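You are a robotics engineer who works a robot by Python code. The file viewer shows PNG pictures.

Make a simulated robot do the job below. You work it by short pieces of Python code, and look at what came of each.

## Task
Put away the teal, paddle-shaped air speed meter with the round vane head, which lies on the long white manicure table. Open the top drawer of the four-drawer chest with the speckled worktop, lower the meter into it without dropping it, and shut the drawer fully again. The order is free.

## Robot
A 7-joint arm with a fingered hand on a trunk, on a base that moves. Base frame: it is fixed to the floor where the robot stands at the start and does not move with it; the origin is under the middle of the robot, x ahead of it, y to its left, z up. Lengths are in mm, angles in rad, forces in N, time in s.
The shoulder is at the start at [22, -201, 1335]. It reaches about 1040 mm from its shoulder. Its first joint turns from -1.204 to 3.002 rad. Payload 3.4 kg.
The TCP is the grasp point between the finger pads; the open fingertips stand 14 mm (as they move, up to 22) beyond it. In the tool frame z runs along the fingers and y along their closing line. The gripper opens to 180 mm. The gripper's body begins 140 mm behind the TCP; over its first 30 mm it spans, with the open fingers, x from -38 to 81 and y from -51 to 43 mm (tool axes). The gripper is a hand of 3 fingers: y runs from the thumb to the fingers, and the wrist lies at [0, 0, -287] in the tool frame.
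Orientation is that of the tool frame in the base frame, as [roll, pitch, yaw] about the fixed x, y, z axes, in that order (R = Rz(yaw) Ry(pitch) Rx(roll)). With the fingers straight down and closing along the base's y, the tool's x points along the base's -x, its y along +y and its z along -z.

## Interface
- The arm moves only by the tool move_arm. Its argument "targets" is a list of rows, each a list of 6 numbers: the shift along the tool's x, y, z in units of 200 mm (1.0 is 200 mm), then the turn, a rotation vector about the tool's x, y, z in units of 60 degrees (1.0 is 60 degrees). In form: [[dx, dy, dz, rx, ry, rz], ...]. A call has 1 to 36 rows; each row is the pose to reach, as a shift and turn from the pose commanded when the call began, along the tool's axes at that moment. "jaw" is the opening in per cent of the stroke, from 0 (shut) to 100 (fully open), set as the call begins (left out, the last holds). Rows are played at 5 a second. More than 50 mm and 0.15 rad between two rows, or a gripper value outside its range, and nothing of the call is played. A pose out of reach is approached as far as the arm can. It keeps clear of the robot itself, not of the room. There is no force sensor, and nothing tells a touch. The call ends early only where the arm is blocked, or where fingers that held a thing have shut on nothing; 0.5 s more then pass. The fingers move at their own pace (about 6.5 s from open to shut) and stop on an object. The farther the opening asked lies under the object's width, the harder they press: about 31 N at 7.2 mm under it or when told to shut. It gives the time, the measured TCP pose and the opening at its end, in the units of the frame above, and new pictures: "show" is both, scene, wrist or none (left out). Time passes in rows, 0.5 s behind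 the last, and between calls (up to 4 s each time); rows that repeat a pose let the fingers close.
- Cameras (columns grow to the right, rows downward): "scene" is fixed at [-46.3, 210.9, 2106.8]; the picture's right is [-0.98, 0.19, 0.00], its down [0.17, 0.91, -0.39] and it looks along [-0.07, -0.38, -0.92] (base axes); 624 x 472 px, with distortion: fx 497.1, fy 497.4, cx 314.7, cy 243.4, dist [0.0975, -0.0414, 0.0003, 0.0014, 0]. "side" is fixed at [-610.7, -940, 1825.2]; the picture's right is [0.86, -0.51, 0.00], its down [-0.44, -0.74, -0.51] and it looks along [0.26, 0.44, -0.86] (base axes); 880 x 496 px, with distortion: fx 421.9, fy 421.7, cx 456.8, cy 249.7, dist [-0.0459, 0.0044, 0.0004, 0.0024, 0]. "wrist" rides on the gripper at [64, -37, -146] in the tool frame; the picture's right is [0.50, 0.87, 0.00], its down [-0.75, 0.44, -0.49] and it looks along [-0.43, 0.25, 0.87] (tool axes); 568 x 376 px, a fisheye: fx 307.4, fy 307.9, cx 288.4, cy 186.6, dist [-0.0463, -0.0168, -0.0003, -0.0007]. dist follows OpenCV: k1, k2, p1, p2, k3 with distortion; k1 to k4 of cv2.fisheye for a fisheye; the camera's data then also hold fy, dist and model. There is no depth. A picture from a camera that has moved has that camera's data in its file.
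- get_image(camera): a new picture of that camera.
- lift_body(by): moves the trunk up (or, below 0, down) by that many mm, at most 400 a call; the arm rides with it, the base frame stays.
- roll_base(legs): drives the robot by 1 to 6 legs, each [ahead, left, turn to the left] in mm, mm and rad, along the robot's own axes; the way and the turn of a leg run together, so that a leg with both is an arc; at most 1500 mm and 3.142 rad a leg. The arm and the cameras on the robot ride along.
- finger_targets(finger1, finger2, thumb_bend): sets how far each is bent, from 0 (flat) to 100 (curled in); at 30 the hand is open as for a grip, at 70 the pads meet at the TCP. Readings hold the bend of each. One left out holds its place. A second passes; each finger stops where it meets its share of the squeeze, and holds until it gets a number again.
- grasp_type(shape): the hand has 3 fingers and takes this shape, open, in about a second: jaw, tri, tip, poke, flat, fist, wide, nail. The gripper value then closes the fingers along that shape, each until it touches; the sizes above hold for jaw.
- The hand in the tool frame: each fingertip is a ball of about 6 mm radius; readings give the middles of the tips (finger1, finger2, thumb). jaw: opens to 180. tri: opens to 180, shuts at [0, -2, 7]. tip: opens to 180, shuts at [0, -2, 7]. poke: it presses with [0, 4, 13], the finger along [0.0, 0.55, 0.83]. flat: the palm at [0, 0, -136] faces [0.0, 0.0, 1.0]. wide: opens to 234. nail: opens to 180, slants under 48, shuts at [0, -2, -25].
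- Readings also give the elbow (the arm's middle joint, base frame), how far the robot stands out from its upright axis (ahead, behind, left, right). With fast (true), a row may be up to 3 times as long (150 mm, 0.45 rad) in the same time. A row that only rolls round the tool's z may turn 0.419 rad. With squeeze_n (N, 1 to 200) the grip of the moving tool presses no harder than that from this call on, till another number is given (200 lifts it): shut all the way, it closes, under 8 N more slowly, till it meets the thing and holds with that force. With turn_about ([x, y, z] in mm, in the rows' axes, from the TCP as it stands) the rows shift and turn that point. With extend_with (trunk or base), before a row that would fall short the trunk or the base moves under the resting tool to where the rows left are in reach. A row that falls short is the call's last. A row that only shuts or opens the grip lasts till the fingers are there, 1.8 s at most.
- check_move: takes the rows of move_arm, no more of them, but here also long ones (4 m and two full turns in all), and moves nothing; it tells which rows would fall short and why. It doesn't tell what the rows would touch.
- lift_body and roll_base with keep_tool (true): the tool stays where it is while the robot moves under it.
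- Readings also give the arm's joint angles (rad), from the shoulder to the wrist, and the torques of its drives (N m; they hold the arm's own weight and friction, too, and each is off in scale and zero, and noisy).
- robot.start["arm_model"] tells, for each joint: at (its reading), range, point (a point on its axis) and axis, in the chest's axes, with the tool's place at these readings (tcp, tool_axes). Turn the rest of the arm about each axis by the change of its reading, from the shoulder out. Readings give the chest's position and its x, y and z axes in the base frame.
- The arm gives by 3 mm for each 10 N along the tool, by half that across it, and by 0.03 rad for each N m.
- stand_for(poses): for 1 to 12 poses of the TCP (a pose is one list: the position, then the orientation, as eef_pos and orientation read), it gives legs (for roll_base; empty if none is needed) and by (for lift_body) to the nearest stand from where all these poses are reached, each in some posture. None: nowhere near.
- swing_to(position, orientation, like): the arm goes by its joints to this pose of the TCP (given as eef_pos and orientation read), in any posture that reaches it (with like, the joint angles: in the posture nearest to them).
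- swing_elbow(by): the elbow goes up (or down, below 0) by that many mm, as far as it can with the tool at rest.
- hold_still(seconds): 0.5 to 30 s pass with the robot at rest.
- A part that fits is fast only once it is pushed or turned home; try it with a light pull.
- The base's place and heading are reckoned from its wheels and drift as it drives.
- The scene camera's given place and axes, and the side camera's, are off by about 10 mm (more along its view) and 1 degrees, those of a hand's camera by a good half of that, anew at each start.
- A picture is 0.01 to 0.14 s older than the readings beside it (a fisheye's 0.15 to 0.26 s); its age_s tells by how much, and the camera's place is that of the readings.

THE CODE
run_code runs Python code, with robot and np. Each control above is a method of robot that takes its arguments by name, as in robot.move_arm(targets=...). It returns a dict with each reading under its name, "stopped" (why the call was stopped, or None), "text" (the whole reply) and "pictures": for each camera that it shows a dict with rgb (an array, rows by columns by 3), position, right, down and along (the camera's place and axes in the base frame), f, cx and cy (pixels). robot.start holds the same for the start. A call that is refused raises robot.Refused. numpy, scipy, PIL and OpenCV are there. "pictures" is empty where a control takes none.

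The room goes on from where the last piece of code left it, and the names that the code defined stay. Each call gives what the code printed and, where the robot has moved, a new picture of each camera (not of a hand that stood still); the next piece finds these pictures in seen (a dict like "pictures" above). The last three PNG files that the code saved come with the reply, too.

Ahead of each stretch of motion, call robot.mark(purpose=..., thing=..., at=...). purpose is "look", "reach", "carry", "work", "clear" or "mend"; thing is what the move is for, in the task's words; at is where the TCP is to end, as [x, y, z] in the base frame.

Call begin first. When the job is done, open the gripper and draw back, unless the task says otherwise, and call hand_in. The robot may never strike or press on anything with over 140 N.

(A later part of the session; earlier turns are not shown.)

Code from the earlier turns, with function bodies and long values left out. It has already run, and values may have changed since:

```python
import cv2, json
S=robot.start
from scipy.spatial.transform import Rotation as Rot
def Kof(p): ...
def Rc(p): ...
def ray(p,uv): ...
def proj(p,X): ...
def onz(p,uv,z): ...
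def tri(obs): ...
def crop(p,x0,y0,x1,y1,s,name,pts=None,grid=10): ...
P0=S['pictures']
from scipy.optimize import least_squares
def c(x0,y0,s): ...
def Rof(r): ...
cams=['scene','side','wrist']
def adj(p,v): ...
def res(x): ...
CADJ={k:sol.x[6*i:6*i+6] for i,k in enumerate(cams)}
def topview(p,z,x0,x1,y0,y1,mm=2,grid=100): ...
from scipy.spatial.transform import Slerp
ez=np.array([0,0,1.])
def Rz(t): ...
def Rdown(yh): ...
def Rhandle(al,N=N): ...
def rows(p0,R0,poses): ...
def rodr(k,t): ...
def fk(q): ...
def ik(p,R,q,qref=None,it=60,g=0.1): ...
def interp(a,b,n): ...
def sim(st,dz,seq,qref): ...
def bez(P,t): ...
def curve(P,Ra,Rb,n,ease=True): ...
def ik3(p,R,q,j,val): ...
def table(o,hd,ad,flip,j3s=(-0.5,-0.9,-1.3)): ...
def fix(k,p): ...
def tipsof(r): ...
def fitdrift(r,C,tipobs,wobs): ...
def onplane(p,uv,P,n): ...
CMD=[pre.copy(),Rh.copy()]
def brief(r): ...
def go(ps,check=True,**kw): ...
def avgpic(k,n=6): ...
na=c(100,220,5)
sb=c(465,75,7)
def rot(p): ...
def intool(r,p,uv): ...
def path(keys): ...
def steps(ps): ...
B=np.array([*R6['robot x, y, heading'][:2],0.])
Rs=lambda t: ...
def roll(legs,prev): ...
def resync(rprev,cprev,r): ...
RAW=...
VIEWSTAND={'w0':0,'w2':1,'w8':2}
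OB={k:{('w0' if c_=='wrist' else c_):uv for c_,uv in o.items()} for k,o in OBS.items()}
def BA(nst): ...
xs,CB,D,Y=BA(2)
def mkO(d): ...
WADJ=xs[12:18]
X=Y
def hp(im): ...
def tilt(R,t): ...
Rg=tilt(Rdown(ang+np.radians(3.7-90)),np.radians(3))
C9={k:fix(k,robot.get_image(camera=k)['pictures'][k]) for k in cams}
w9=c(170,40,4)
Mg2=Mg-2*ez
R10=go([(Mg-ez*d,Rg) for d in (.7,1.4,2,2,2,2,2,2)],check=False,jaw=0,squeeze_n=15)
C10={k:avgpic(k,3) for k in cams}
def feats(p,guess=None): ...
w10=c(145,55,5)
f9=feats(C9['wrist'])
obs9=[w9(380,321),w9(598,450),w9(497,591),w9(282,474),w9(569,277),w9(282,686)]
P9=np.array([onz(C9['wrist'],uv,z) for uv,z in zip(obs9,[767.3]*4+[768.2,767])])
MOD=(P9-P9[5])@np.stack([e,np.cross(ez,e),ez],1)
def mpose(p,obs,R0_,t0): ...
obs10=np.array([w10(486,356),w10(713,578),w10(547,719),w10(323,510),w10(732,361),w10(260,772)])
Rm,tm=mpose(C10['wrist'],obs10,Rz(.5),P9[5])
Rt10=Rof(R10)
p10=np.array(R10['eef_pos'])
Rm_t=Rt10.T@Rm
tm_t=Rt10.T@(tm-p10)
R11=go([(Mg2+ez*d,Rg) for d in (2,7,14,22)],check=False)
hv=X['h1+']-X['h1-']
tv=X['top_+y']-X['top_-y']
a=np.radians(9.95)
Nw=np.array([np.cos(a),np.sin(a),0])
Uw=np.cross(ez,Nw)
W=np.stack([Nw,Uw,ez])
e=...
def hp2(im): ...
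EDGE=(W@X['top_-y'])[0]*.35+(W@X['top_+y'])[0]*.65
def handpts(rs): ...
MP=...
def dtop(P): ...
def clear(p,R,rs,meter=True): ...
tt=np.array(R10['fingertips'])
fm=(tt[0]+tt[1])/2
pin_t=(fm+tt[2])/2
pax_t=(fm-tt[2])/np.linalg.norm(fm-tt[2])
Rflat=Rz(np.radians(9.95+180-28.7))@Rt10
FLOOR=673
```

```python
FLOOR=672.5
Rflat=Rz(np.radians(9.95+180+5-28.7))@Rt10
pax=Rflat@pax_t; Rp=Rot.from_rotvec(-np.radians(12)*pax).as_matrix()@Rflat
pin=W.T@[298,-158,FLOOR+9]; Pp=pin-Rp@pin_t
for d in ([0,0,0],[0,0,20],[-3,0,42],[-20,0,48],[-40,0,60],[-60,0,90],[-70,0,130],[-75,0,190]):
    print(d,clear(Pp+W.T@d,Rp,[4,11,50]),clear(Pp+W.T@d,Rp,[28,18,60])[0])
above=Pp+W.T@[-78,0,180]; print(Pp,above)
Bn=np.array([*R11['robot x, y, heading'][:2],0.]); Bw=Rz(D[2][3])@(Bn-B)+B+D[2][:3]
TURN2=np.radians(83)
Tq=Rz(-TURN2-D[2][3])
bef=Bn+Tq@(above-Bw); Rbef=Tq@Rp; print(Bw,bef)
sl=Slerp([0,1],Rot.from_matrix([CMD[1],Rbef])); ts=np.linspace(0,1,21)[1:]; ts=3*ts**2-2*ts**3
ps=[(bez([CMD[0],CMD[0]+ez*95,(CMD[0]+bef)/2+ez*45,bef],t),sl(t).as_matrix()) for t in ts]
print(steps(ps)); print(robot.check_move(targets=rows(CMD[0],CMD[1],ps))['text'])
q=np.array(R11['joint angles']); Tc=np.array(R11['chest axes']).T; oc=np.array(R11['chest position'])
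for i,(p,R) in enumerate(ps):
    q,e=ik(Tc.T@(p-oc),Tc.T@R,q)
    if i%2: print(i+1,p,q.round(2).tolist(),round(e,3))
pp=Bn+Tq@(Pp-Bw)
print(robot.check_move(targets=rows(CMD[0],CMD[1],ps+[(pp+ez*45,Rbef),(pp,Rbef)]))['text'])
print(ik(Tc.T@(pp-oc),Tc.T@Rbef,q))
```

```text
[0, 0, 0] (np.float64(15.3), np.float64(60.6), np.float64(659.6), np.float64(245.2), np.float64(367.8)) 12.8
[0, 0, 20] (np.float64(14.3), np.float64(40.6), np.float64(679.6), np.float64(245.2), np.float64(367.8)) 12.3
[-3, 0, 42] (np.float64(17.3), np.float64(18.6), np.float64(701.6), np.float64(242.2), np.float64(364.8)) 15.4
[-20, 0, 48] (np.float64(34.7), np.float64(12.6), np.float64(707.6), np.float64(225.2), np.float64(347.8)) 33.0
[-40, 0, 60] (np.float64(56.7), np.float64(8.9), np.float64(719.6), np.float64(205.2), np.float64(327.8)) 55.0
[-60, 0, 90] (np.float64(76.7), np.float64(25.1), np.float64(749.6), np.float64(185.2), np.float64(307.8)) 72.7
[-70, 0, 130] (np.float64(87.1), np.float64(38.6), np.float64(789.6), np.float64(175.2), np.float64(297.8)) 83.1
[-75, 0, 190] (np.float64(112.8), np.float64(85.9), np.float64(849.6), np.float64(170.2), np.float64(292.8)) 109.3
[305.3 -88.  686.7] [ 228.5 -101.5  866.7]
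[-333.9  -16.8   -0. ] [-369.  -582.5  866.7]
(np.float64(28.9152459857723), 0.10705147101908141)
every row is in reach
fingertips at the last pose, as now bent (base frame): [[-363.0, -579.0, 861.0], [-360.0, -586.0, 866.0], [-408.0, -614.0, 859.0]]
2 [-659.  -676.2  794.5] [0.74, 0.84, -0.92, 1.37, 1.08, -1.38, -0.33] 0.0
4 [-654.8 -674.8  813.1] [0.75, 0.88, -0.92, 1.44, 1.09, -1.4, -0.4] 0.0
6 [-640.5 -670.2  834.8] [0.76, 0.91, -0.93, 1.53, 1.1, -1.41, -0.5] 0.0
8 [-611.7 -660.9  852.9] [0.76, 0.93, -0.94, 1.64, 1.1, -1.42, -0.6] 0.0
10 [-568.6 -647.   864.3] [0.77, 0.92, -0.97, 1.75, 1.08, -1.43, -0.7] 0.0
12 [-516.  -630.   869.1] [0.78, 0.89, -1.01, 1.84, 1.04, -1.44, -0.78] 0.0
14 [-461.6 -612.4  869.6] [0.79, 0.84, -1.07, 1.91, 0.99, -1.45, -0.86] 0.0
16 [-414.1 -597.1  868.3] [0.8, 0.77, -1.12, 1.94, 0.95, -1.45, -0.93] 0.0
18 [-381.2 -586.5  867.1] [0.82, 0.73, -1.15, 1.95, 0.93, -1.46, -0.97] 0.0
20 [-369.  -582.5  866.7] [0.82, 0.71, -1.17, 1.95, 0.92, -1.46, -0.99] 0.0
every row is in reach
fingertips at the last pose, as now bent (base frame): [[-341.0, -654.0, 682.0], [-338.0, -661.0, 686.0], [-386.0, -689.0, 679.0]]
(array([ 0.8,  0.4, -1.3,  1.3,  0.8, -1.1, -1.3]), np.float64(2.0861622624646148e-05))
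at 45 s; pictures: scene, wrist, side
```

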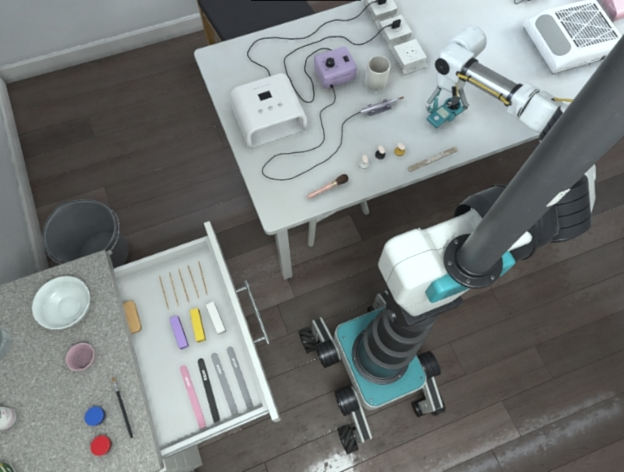

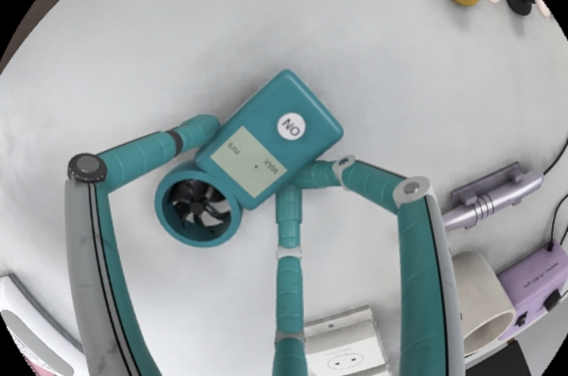

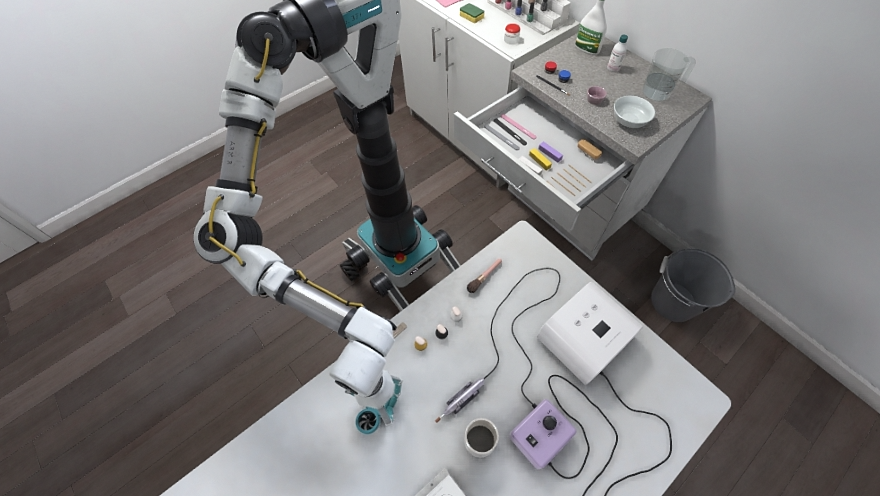

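```python
robot.mark(purpose="carry",thing="air speed meter",at=Pp.round().tolist())
R12=go(ps,check=False)
ft=feats(robot.get_image(camera='wrist')['pictures']['wrist']); print(ft)
ok=any(np.hypot(f[1][0]-290.9,f[1][1]-125.8)<4 for f in ft) and abs(R12['grip_width']-49)<3 and not R12['stopped']
if ok:
    R13=robot.roll_base(legs=[[0,0,float(TURN2)]]); brief(R13); resync(R12,(bef,Rbef),R13)
    print(feats(robot.get_image(camera='wrist')['pictures']['wrist']))
```

```text
stopped None
time 49.2
eef_pos [-370.7, -582.6, 867.0]
orientation [3.117, 0.209, 2.256]
grip_width 48.6
bend [71.0, 69.0, 50.0]
fingertips [[-2.2, 6.4, 5.1], [-10.0, 4.3, 3.1], [0.1, -50.0, 7.0]]
joint angles [0.822, 0.702, -1.173, 1.957, 0.908, -1.466, -0.979]
joint torques [17.67, 2.45, 7.88, 4.34, -1.19, 0.14, 0.09]
elbow [-722.8, -344.4, 1132.0]
robot x, y, heading [-345.4, -14.3, -1.418]
["joints allow a turn about the tool's z of: [5.061, -2.094]"]
err [-1.7 -0.1  0.3]
[(np.int32(644), [290.5, 124.7], [153.0, 156.0, 160.0]), (np.int32(2726), [247.7, 161.3], [166.0, 177.0, 161.0]), (np.int32(3262), [196.7, 209.6], [56.0, 62.0, 63.0])]
stopped None
time 53.0
eef_pos [212.7, -102.6, 865.5]
orientation [3.119, 0.209, -2.557]
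grip_width 48.7
bend [71.0, 69.0, 50.0]
fingertips [[-2.2, 6.4, 5.1], [-10.0, 4.3, 3.1], [0.1, -50.0, 7.0]]
joint angles [0.822, 0.702, -1.173, 1.957, 0.908, -1.466, -0.979]
joint torques [17.3, 3.38, 8.14, 4.22, -1.07, 0.13, 0.05]
elbow [-59.6, -429.4, 1131.3]
robot x, y, heading [-342.5, -21.5, 0.067]
[(np.int32(642), [290.1, 124.3], [206.0, 209.0, 210.0]), (np.int32(2780), [247.6, 161.4], [168.0, 177.0, 162.0]), (np.int32(3207), [197.7, 209.8], [47.0, 51.0, 51.0])]
at 53 s; pictures: scene, wrist, side
```

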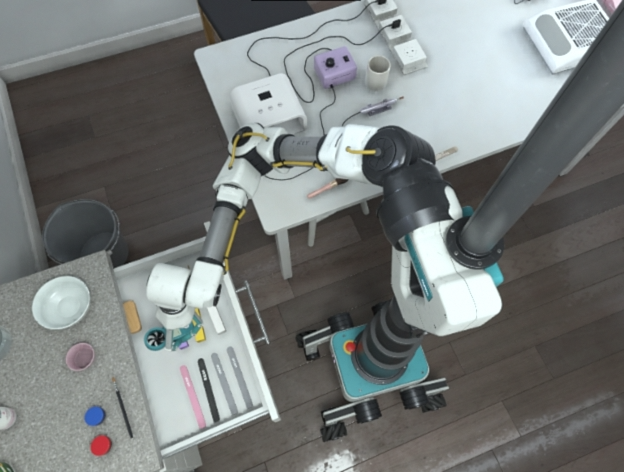

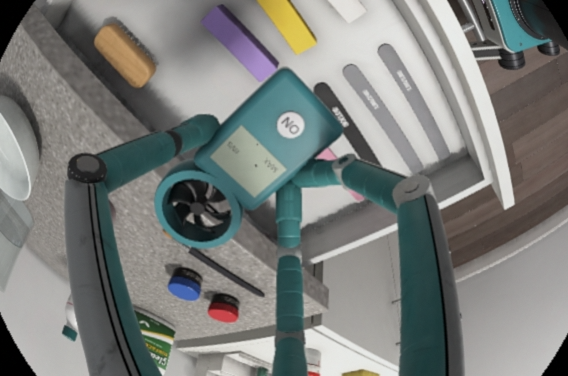

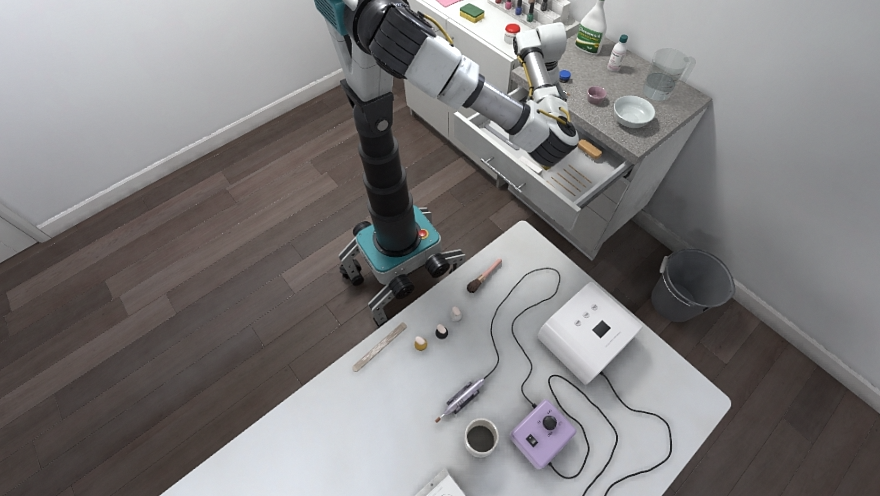

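```python
C13={k:avgpic(k,3) for k in cams}
crop(C13['wrist'],150,0,530,340,3.5,'a.png',proj(C13['wrist'],[X[k] for k in('top_+y','red','blue','bend')]),grid=20)
crop(C10['scene'],110,260,290,460,6,'b.png')
crop(C10['side'],445,80,615,190,8,'c.png')
```

```text
at 53 s; pictures: a.png, b.png, c.png
```

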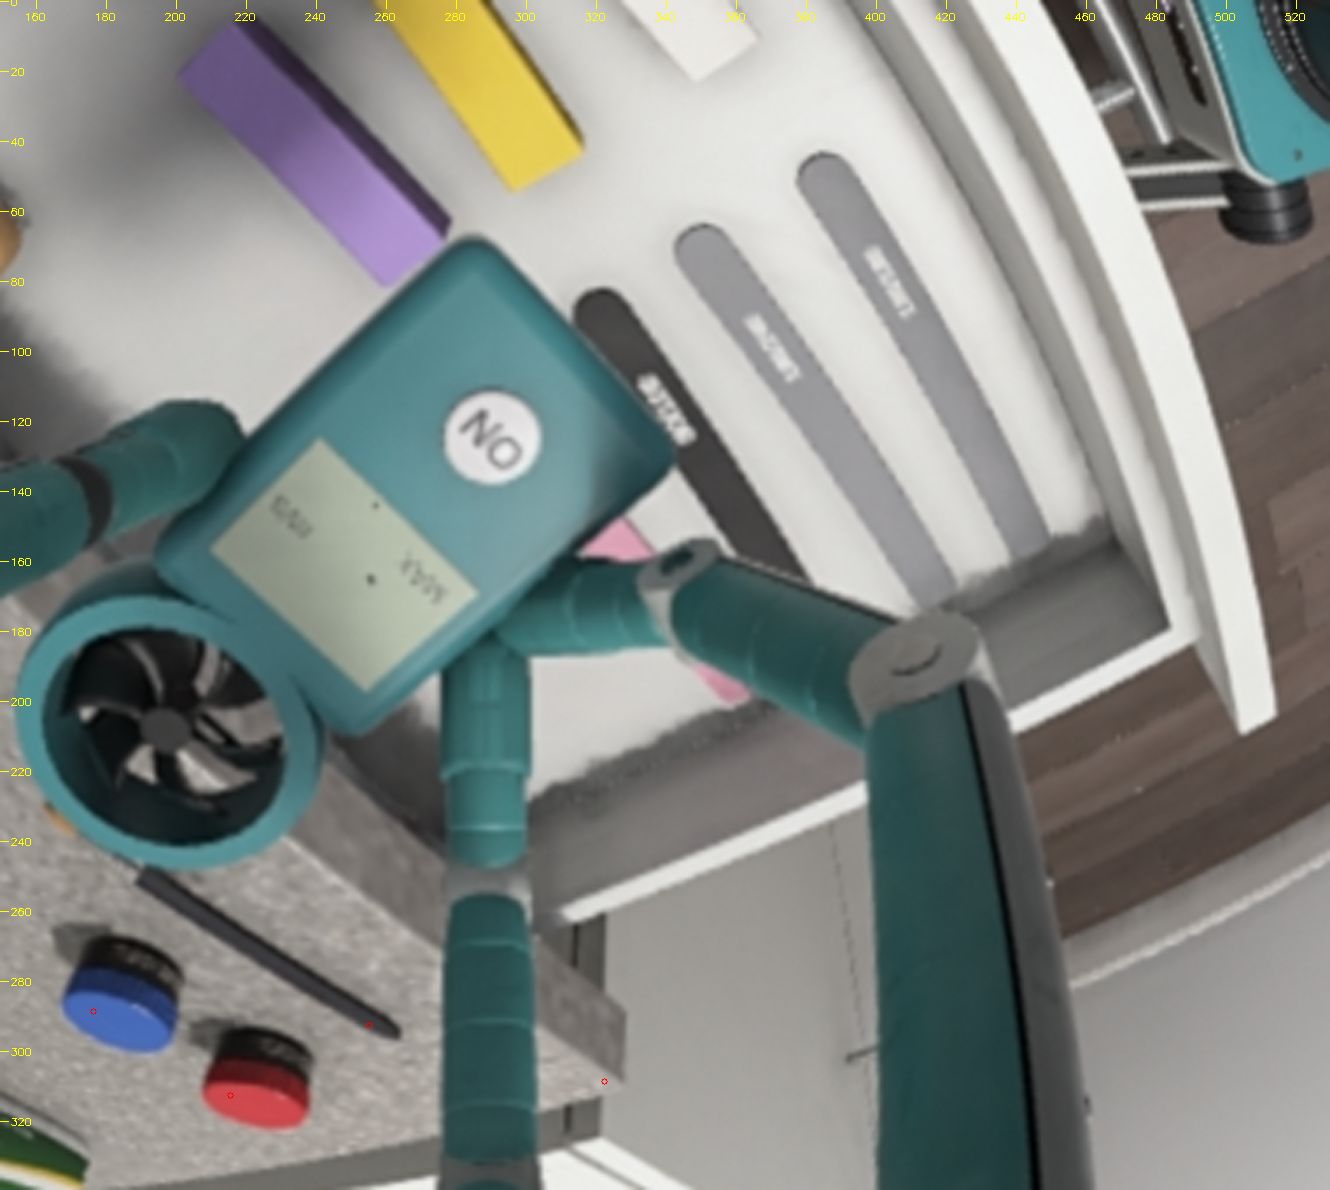

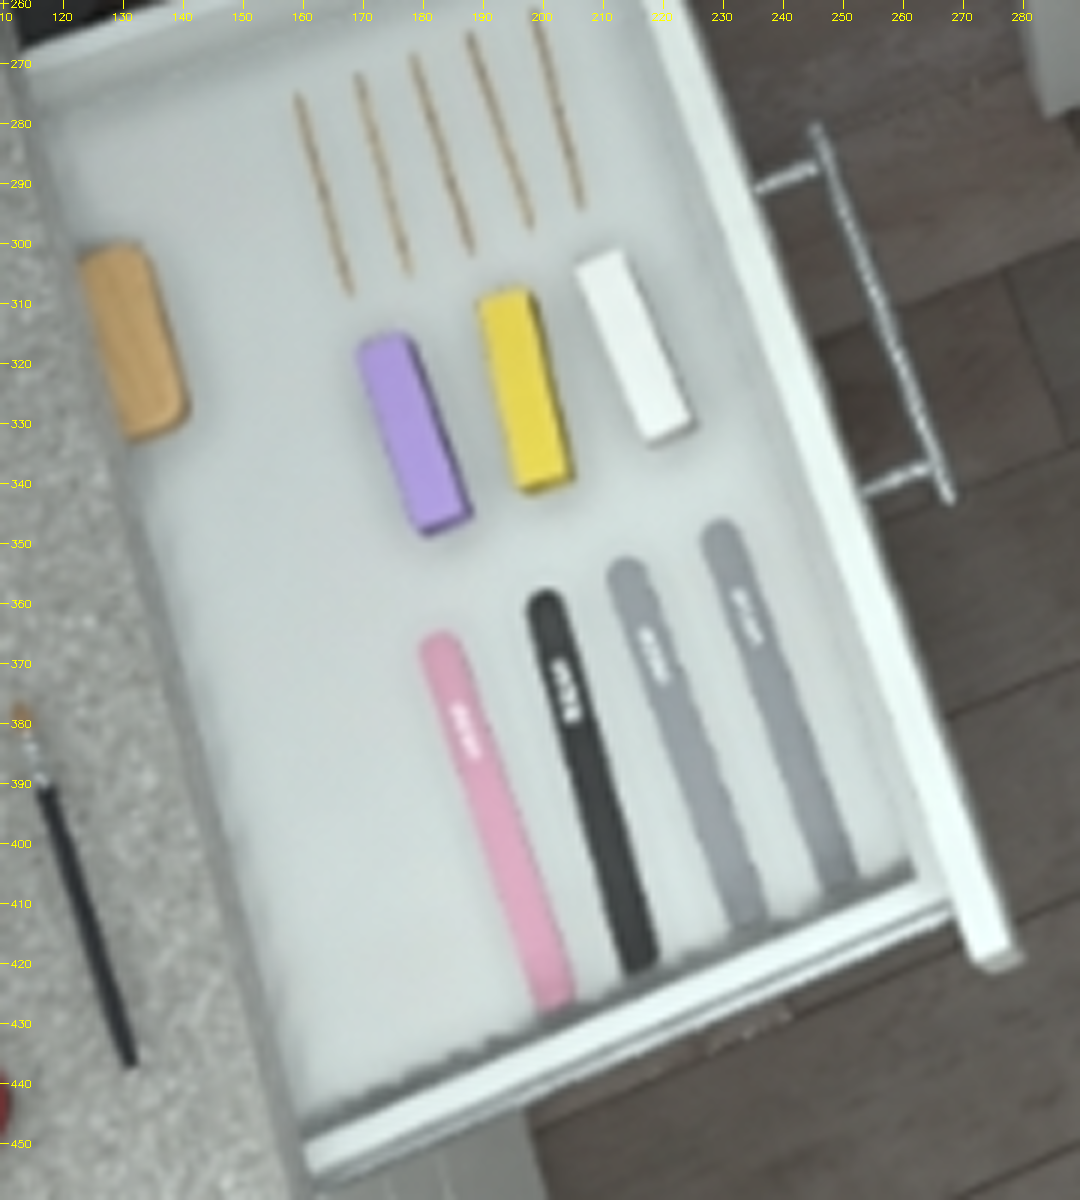

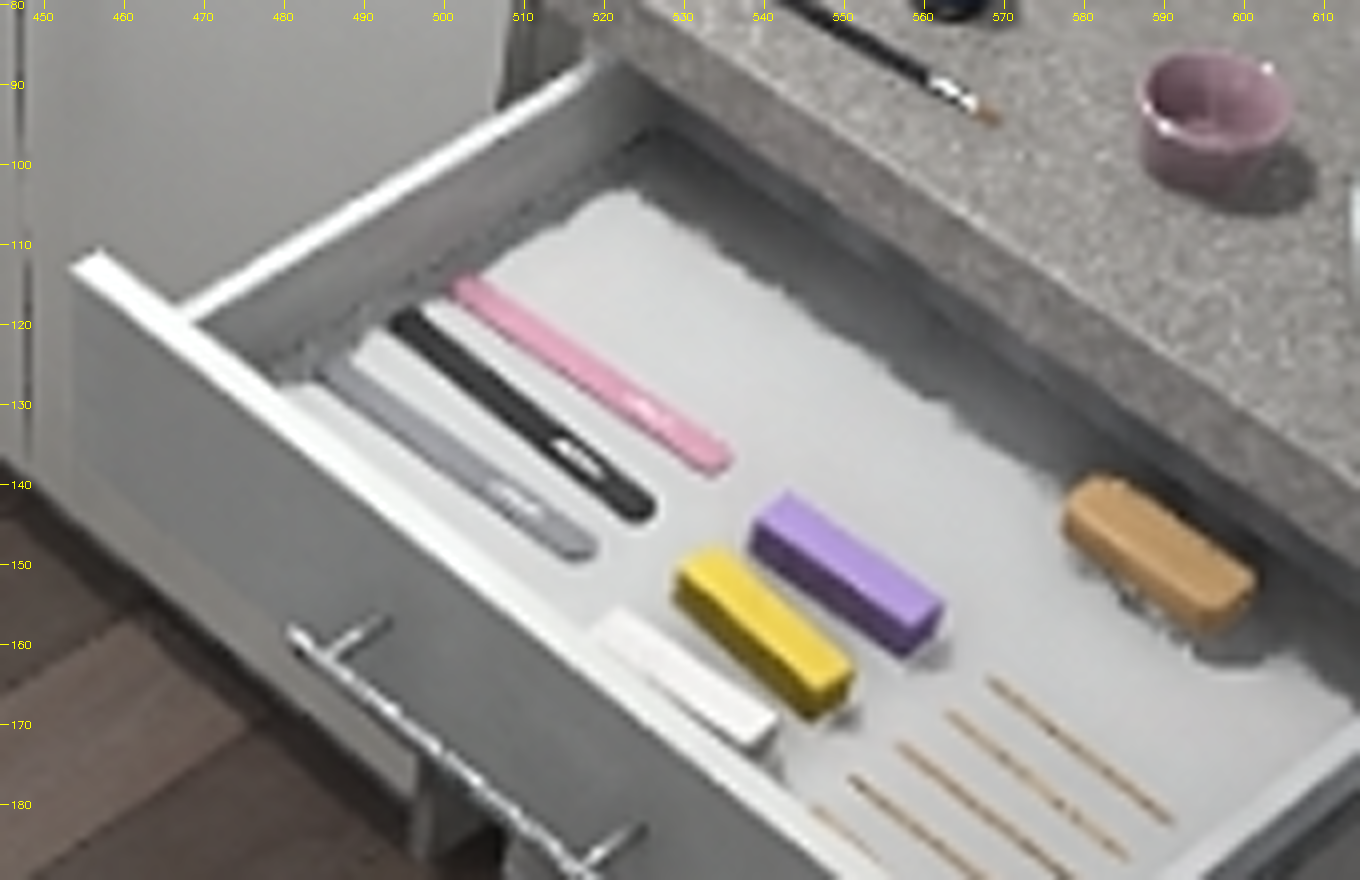

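```python
wd=c(150,0,3.5); nd=c(110,260,6); sd=c(445,80,8)
RAW['w13']=robot.get_image(camera='wrist')['pictures']['wrist']; VIEWSTAND['w13']=3
for k,uv in {'top_+y':wd(626,1083),'red':wd(255,1099),'blue':wd(118,1019),'bend':wd(400,1033)}.items(): OB[k]['w13']=uv
OB['pu_back+']=dict(w13=wd(386,291),scene=nd(416,532),side=sd(789,490))
OB['pu_back-']=dict(w13=wd(176,75),scene=nd(355,343),side=sd(946,603))
OB['pu_front-']=dict(w13=wd(234,23),scene=nd(405,328),side=sd(909,628))
OB['pu_front+']=dict(w13=wd(447,240),scene=nd(465,514),side=sd(752,516))
OB['pu_foot']=dict(w13=wd(451,221),scene=nd(474,520),side=sd(747,548))
OB['ye_back+']=dict(w13=wd(516,194),scene=nd(517,489),side=sd(717,545))
OB['ye_front+']=dict(w13=wd(586,154),scene=nd(568,477),side=sd(677,566))
OB['blk_txt']=dict(w13=wd(665,410),scene=nd(566,692),side=sd(578,459))
OB['gr_txt']=dict(w13=wd(771,349),scene=nd(654,655),side=sd(515,500))
OB['front+']=dict(w13=wd(1241,737),scene=nd(974,966),side=sd(97,249))
xs,CB,D,Y=BA(3)
for i in range(3): print(xs[6*i:6*i+3],np.degrees(xs[6*i+3:6*i+6]).round(2).tolist())
for d in D: print(d[:3],np.degrees(d[3]))
for k in ['pu_back+','pu_back-','pu_front+','pu_front-','pu_foot','ye_back+','blk_txt','gr_txt','front+','top_+y','top_-y','h1-','h1+']: print(k,W@Y[k])
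print('foot',W@onplane(CB['w13'],OB['pu_foot']['w13'],Y['pu_front+'],Uw))
obs13=np.array([wd(321,436),wd(480,594),wd(366,693),wd(209,549),wd(492,437),wd(168,737)])
R_=Rof(R13); p_=np.array(R13['eef_pos'])
Rm2,tm2=mpose(C13['wrist'],obs13,R_@Rm_t,R_@tm_t+p_)
print('change in hand',Rot.from_matrix(Rm_t.T@R_.T@Rm2).as_rotvec(degrees=True),R_.T@(tm2-p_)-tm_t)
print('tips in meter frame',(tipsof(R13)-tm2)@Rm2)
```

```text
cost 39.65450451656738 2.274329229355544
[-1.1 -7.3  7.3] [1.02, 0.26, -1.06]
[12.1 -0.2 -3.4] [0.18, 0.1, -0.28]
[ 1.4  1.  -5.5] [0.19, -0.43, 0.54]
[0. 0. 0.] 0.0
[ 4.6 -0.9  0.2] -0.007022916686092573
[11.4 -2.  -0. ] 0.8214773900206815
[ 4.2 -3.5  0.6] -0.49932486796128644
pu_back+ [ 237.1 -162.9  698.2]
pu_back- [ 239.  -257.7  699.4]
pu_front+ [ 213.4 -163.5  695.4]
pu_front- [ 215.6 -257.2  698.3]
pu_foot [ 213.8 -164.2  675.8]
ye_back+ [ 187.6 -164.1  697.1]
blk_txt [196.5 -70.9 676.9]
gr_txt [154.2 -71.2 677.7]
front+ [ 57.4 117.1 758.6]
top_+y [333.9 116.6 799. ]
top_-y [ 332.2 -476.8  799.2]
h1- [ 324.7 -279.9  699.4]
h1+ [324.8 -78.8 699.3]
foot [ 215.6 -163.5  669.2]
res 0.6530451098502397
change in hand [-2.1  1.7  1.2] [-3.3 -0.3 -1.7]
tips in meter frame [[ 55.5 -26.6  -8.3]
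 [ 47.4 -27.1  -6.7]
 [ 40.3  27.7  -9.7]]
at 53 s; pictures: none, as the robot has not moved
```

```python
CADJ['scene']=xs[:6]; CADJ['side']=xs[6:12]; WADJ_old=WADJ.copy(); WADJ=xs[12:18]; X=Y
Rct=Rof(S).T@Rc(P0['wrist']); pct=Rof(S).T@(P0['wrist']['position']-np.array(S['eef_pos']))
def toolpose(praw):
    R=Rot.from_matrix(Rc(praw)@Rct.T).as_matrix(); return praw['position']-R@pct,R
p_,R_=toolpose(RAW['w13']); print(pct,p_,R13['eef_pos'],Rot.from_matrix(R_).as_euler('xyz').round(3).tolist())
R13b=dict(R13,eef_pos=p_,orientation=Rot.from_matrix(R_).as_euler('xyz')); resync(R12,(bef,Rbef),R13b)
print('change in hand',Rot.from_matrix(Rm_t.T@R_.T@Rm2).as_rotvec(degrees=True),R_.T@(tm2-p_)-tm_t)
print('tips in meter frame',(tipsof(R13b)-tm2)@Rm2)
Rm_t0,tm_t0=Rm_t,tm_t
Rm_t=R_.T@Rm2; tm_t=R_.T@(tm2-p_)
O3=mkO(D[3]); Ro3=Rz(-D[3][3]); W3=lambda p:Rz(D[3][3])@(np.array(p)-B)+B+D[3][:3]
FLOOR=673; pin=W.T@[299,-158,FLOOR+9.3]; Pp=pin-Rp@pin_t
print('now',W@(W3(CMD[0])-Pp))
off=lambda d:O3(Pp+W.T@np.array(d,float)); Rpo=Ro3@Rp
ps=path([(0,CMD[0],CMD[1]),(2,CMD[0]-ez*20,CMD[1]),(6,off([-68,0,92]),Rpo),(9,off([-48,0,56]),Rpo),(12,off([-22,0,48]),Rpo),(15,off([-2,0,45]),Rpo)])
for p,R in ps: print(W@(W3(p)-Pp),*clear(W3(p),Ro3.T@R,[4,11,50]))
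print(steps(ps))
```

```text
[  64.2  -36.2 -145.3] [ 214.  -102.6  866.7] [212.7, -102.6, 865.5] [3.115, 0.208, -2.555]
change in hand [-1.9  1.8  1.1] [-1.9  0.4 -0.9]
tips in meter frame [[ 54.  -26.4  -7.3]
 [ 45.9 -26.9  -5.8]
 [ 38.8  28.   -9. ]]
now [-91.1  -5.7 179.6]
[-91.1  -5.7 170.7] 117.1 80.1 828.9 156.8 279.5
[-91.1  -5.7 159.6] 113.1 72.3 817.7 156.8 279.5
[-88.6  -4.9 144.8] 106.8 61.2 802.9 159.2 282.0
[-82.6  -3.1 126.6] 98.5 47.6 784.8 165.3 288.0
[-75.1  -1.2 108.1] 90.8 37.4 766.3 172.8 295.5
[-68.   0.  92.] 83.7 30.3 750.2 179.9 302.6
[-61.8   0.2  77.4] 77.8 24.1 735.6 186.1 308.8
[-55.2   0.1  64.2] 71.7 21.0 722.3 192.7 315.4
[-48.   0.  56.] 62.8 14.7 714.2 199.9 322.6
[-39.6  -0.   52.3] 53.9 8.7 710.5 208.3 331.0
[-30.4  -0.   49.8] 44.4 7.7 707.9 217.4 340.1
[-22.   0.  48.] 35.8 9.4 706.2 225.9 348.6
[-14.7  -0.   46.6] 28.4 10.8 704.8 233.1 355.8
[-8.  -0.  45.5] 21.6 11.9 703.7 239.8 362.5
[-2. -0. 45.] 15.6 12.4 703.2 245.9 368.6
(np.float64(20.110473721730205), 0.00023989622816399225)
at 53 s; pictures: none, as the robot has not moved
```

```python
ps=path([(0,CMD[0],CMD[1]),(2,CMD[0]-ez*20,CMD[1]),(6,off([-70,0,90]),Rpo),(9,off([-50,0,52]),Rpo),(12,off([-22,0,46]),Rpo),(15,off([-1,0,43]),Rpo),(17,off([0,0,26]),Rpo)])
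robot.mark(purpose="carry",thing="air speed meter",at=off([0,0,0]).round().tolist())
R14=go(ps)
C14={k:avgpic(k,2) for k in cams}
edge=[O3(W.T@[333,u,z]) for u in range(-460,120,40) for z in (765,799)]
crop(C14['wrist'],60,0,520,376,3,'a.png',proj(C14['wrist'],[O3(Y[k]) for k in('pu_back+','pu_back-','pu_front+','pu_foot','blk_txt','gr_txt')]+edge),grid=20)
print(feats(C14['wrist']))
```

```text
every row is in reach
stopped None
time 57.5
eef_pos [301.6, -82.0, 712.9]
orientation [3.115, 0.209, -2.556]
grip_width 48.7
bend [71.0, 69.0, 50.0]
fingertips [[-2.2, 6.4, 5.1], [-10.0, 4.3, 3.1], [0.1, -50.0, 7.0]]
joint angles [0.806, 0.417, -1.258, 1.295, 0.859, -1.143, -1.239]
joint torques [21.35, -0.24, 6.98, 4.72, -1.03, 0.04, -0.04]
elbow [-31.4, -328.9, 1090.5]
robot x, y, heading [-342.5, -21.5, 0.065]
["joints allow a turn about the tool's z of: [5.061, -1.92]"]
err [-1.  -3.2  0. ]
[(np.int32(673), [290.2, 124.3], [178.0, 180.0, 181.0]), (np.int32(2860), [247.3, 161.2], [142.0, 151.0, 137.0])]
at 58 s; pictures: scene, wrist, side, a.png
```

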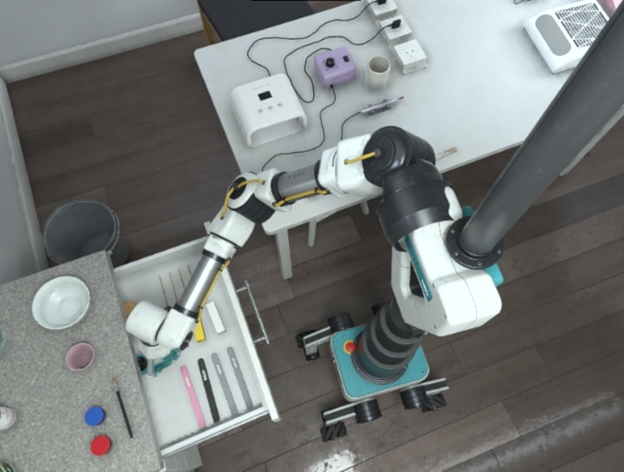

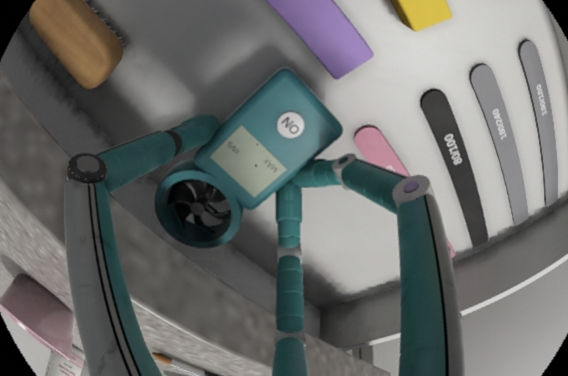

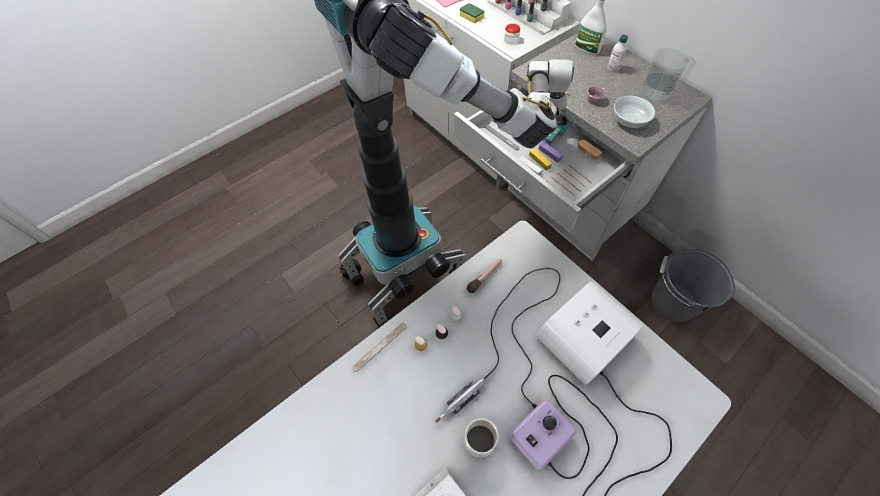

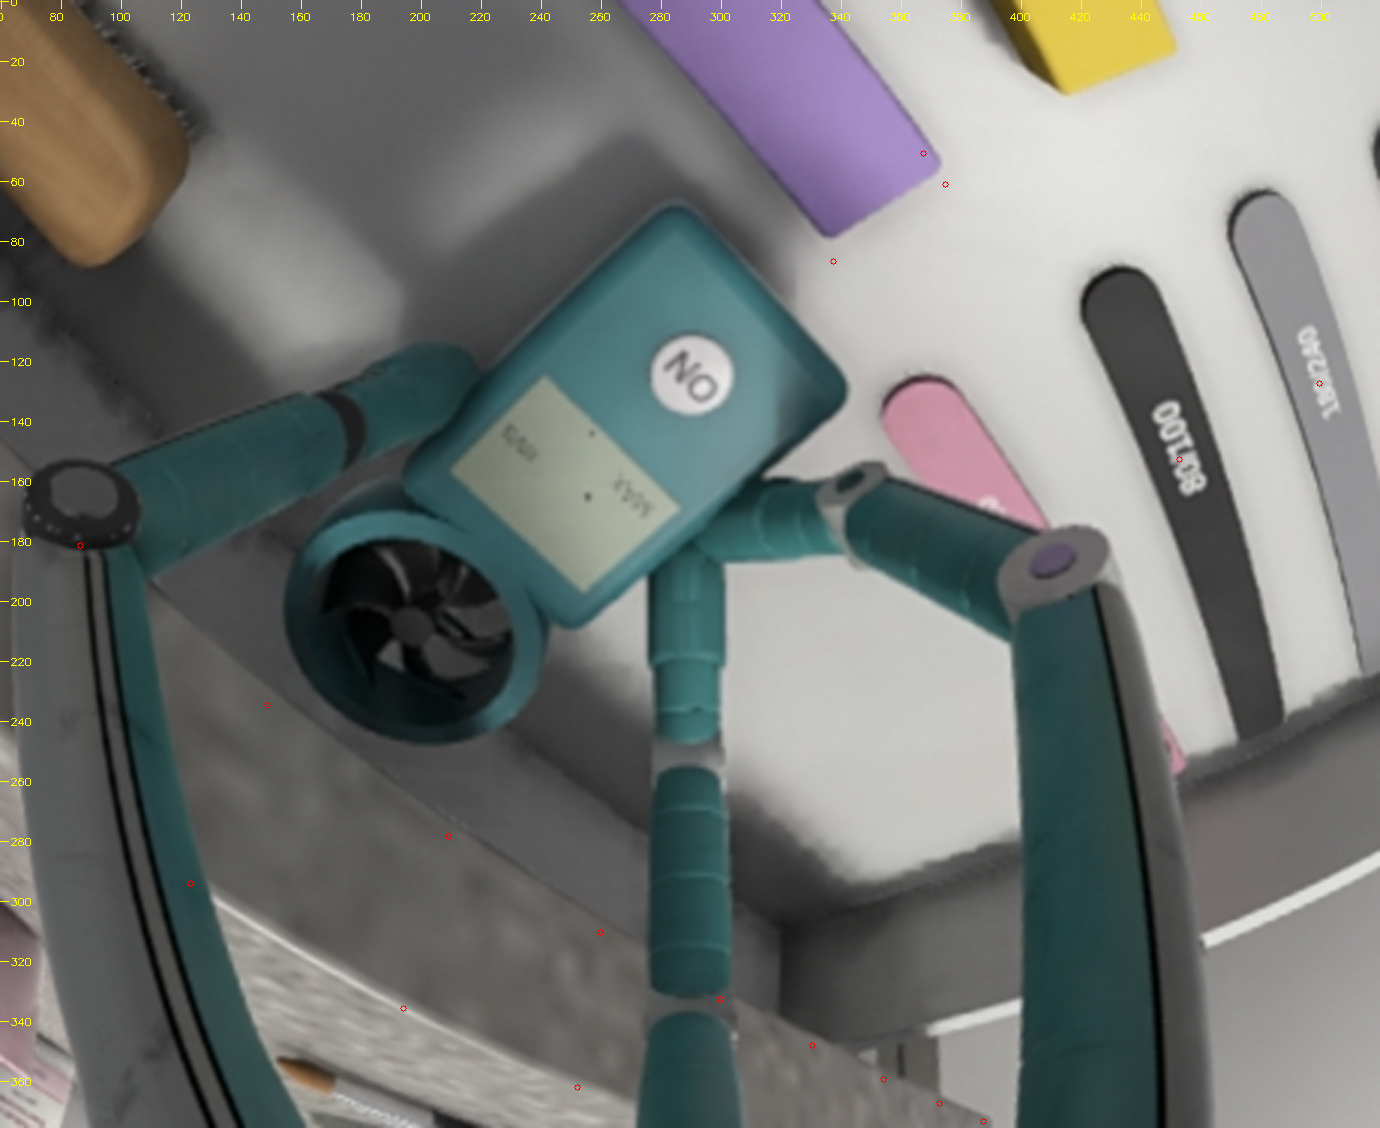

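```python
Pc=CMD[0].copy()
R15=go([(Pc-ez*d,Rpo) for d in (4,9,13,17,20.5,23.5,25.5)],check=False)
C15={k:avgpic(k,2) for k in cams}
print(feats(C15['wrist']))
crop(C15['wrist'],145,55,365,260,5,'a.png')
```

```text
stopped None
time 59.5
eef_pos [301.1, -80.8, 687.9]
orientation [3.118, 0.206, -2.557]
grip_width 49.0
bend [71.0, 69.0, 50.0]
fingertips [[-2.2, 6.4, 5.1], [-9.0, 4.7, 3.2], [0.1, -50.0, 7.0]]
joint angles [0.792, 0.38, -1.269, 1.211, 0.853, -1.093, -1.267]
joint torques [20.36, -0.52, 5.67, 3.93, -0.76, 0.01, 0.03]
elbow [-35.2, -315.9, 1085.5]
robot x, y, heading [-342.5, -21.5, 0.065]
["joints allow a turn about the tool's z of: [5.061, -1.92]"]
err [-1.5 -2.   0.5]
[(np.int32(651), [286.5, 131.9], [155.0, 156.0, 157.0]), (np.int32(2490), [245.3, 163.8], [123.0, 132.0, 118.0])]
at 60 s; pictures: scene, wrist, side, a.png
```

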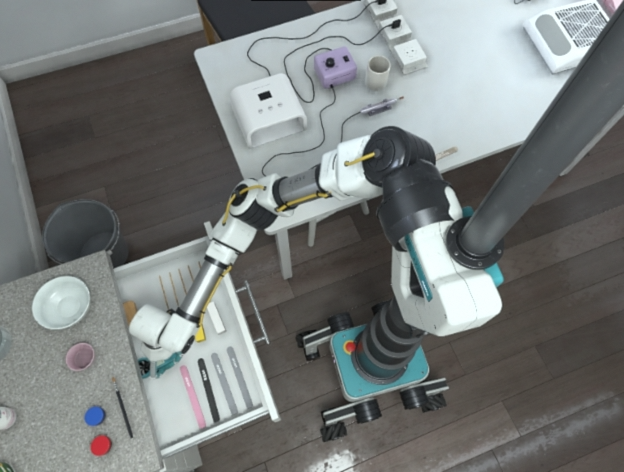

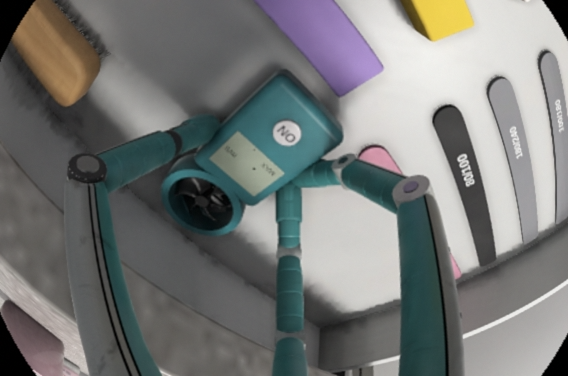

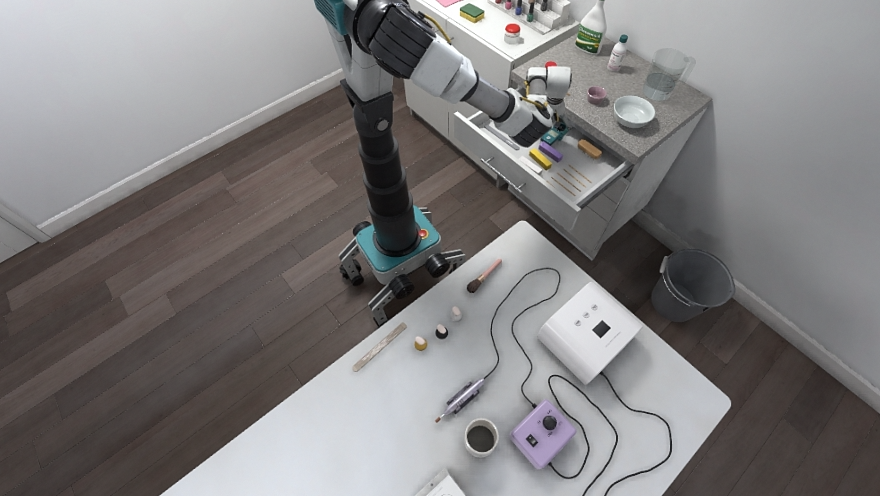

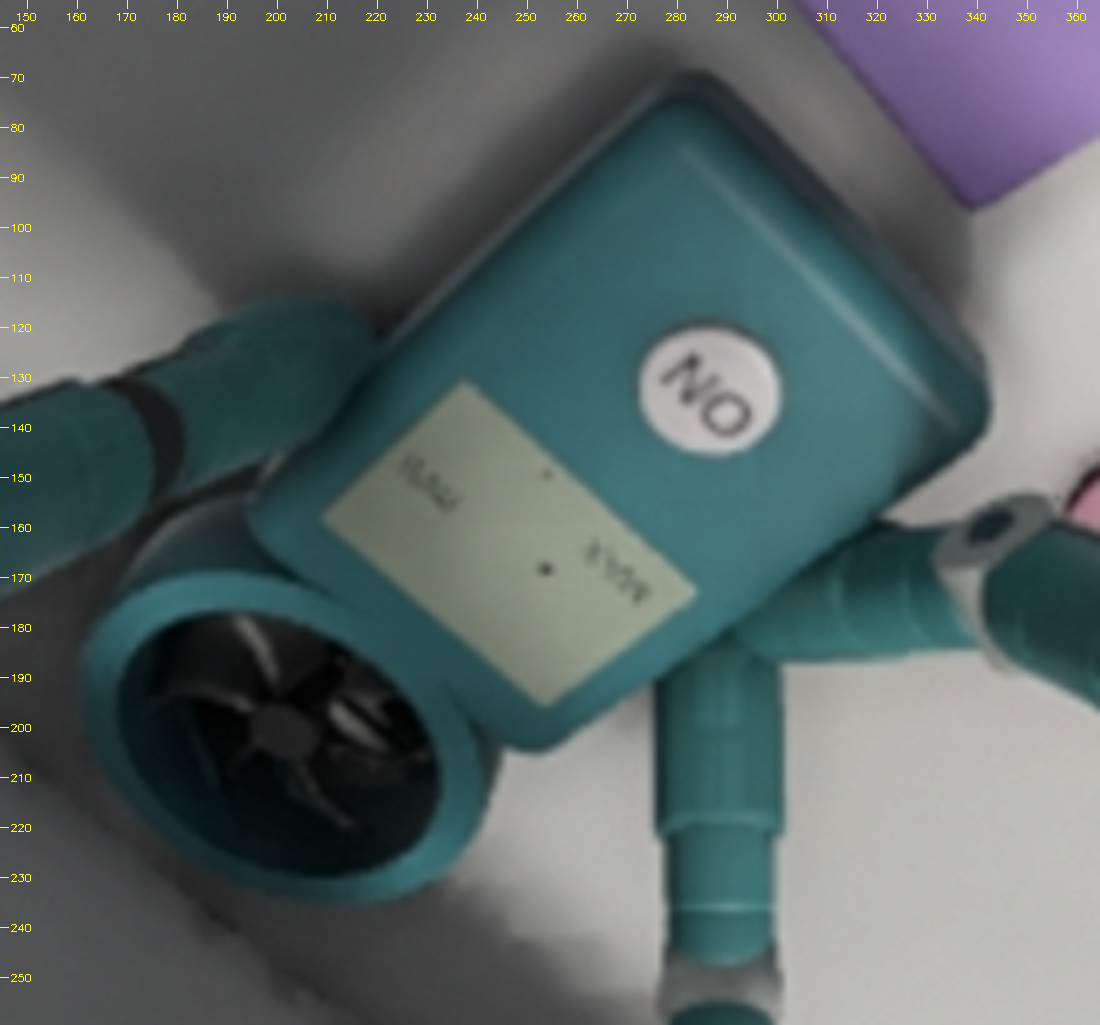

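```python
obs15=np.array([w10(464,377),w10(700,591),w10(545,709),w10(319,517),w10(710,389),w10(281,741)])
R_=Rof(R15); p_=np.array(R15['eef_pos'])
Rm3,tm3=mpose(C15['wrist'],obs15,R_@Rm_t,R_@tm_t+p_)
print(W@W3(tm3),Rot.from_matrix(Rm3).as_euler('xyz',degrees=True))
print('tips in meter frame',(tipsof(R15)-tm3)@Rm3)
for rs in ([28,18,58],):
    t_=np.array([[r_*np.cos(th),r_*np.sin(th),7] for r_,th in zip(rs,np.radians([30,150,-90]))])@R_.T+p_
    print((t_-tm3)@Rm3,[W@W3(t) for t in t_],clear(W3(p_),Ro3.T@R_,rs)[0])
```

```text
res 0.38135525108066304
[ 341.2 -155.3  690.8] [  -2.5    1.  -163.8]
tips in meter frame [[ 53.9 -26.6  -6.9]
 [ 47.4 -26.9  -3.9]
 [ 38.8  27.8  -8.5]]
[[ 80.7 -26.  -13.5]
 [ 41.8 -33.1  -6.5]
 [ 36.3  35.4  -8.4]] [array([ 258.5, -136.9,  677. ]), array([ 296.4, -126.3,  685.1]), array([ 308.9, -193.7,  680.3])] 13.1
at 60 s; pictures: none, as the robot has not moved
```

```python
robot.mark(purpose="clear",thing="air speed meter",at=CMD[0].round().tolist())
R16=robot.finger_targets(finger1=68,finger2=67,thumb_bend=44); brief(R16)
print(feats(robot.get_image(camera='wrist')['pictures']['wrist']))
print('tips in meter frame',(tipsof(R16)-tm3)@Rm3)
```

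```text
stopped None
time 60.9
eef_pos [302.0, -81.0, 689.4]
orientation [3.115, 0.209, -2.557]
grip_width 59.2
bend [69.0, 67.0, 45.0]
fingertips [[4.4, 10.2, 8.3], [-11.9, 5.5, 7.6], [-0.3, -63.9, 7.2]]
joint angles [0.792, 0.38, -1.269, 1.213, 0.855, -1.093, -1.267]
joint torques [20.55, 0.03, 5.35, 3.37, -0.87, 0.08, -0.05]
elbow [-35.2, -315.9, 1085.5]
robot x, y, heading [-342.5, -21.5, 0.065]
[(np.int32(628), [281.1, 125.0], [166.0, 167.0, 168.0]), (np.int32(2357), [243.7, 159.0], [135.0, 144.0, 129.0])]
tips in meter frame [[ 59.9 -28.   -9.8]
 [ 43.3 -28.4  -6.1]
 [ 33.3  41.3  -7.1]]
at 61 s; pictures: scene, wrist, side
```

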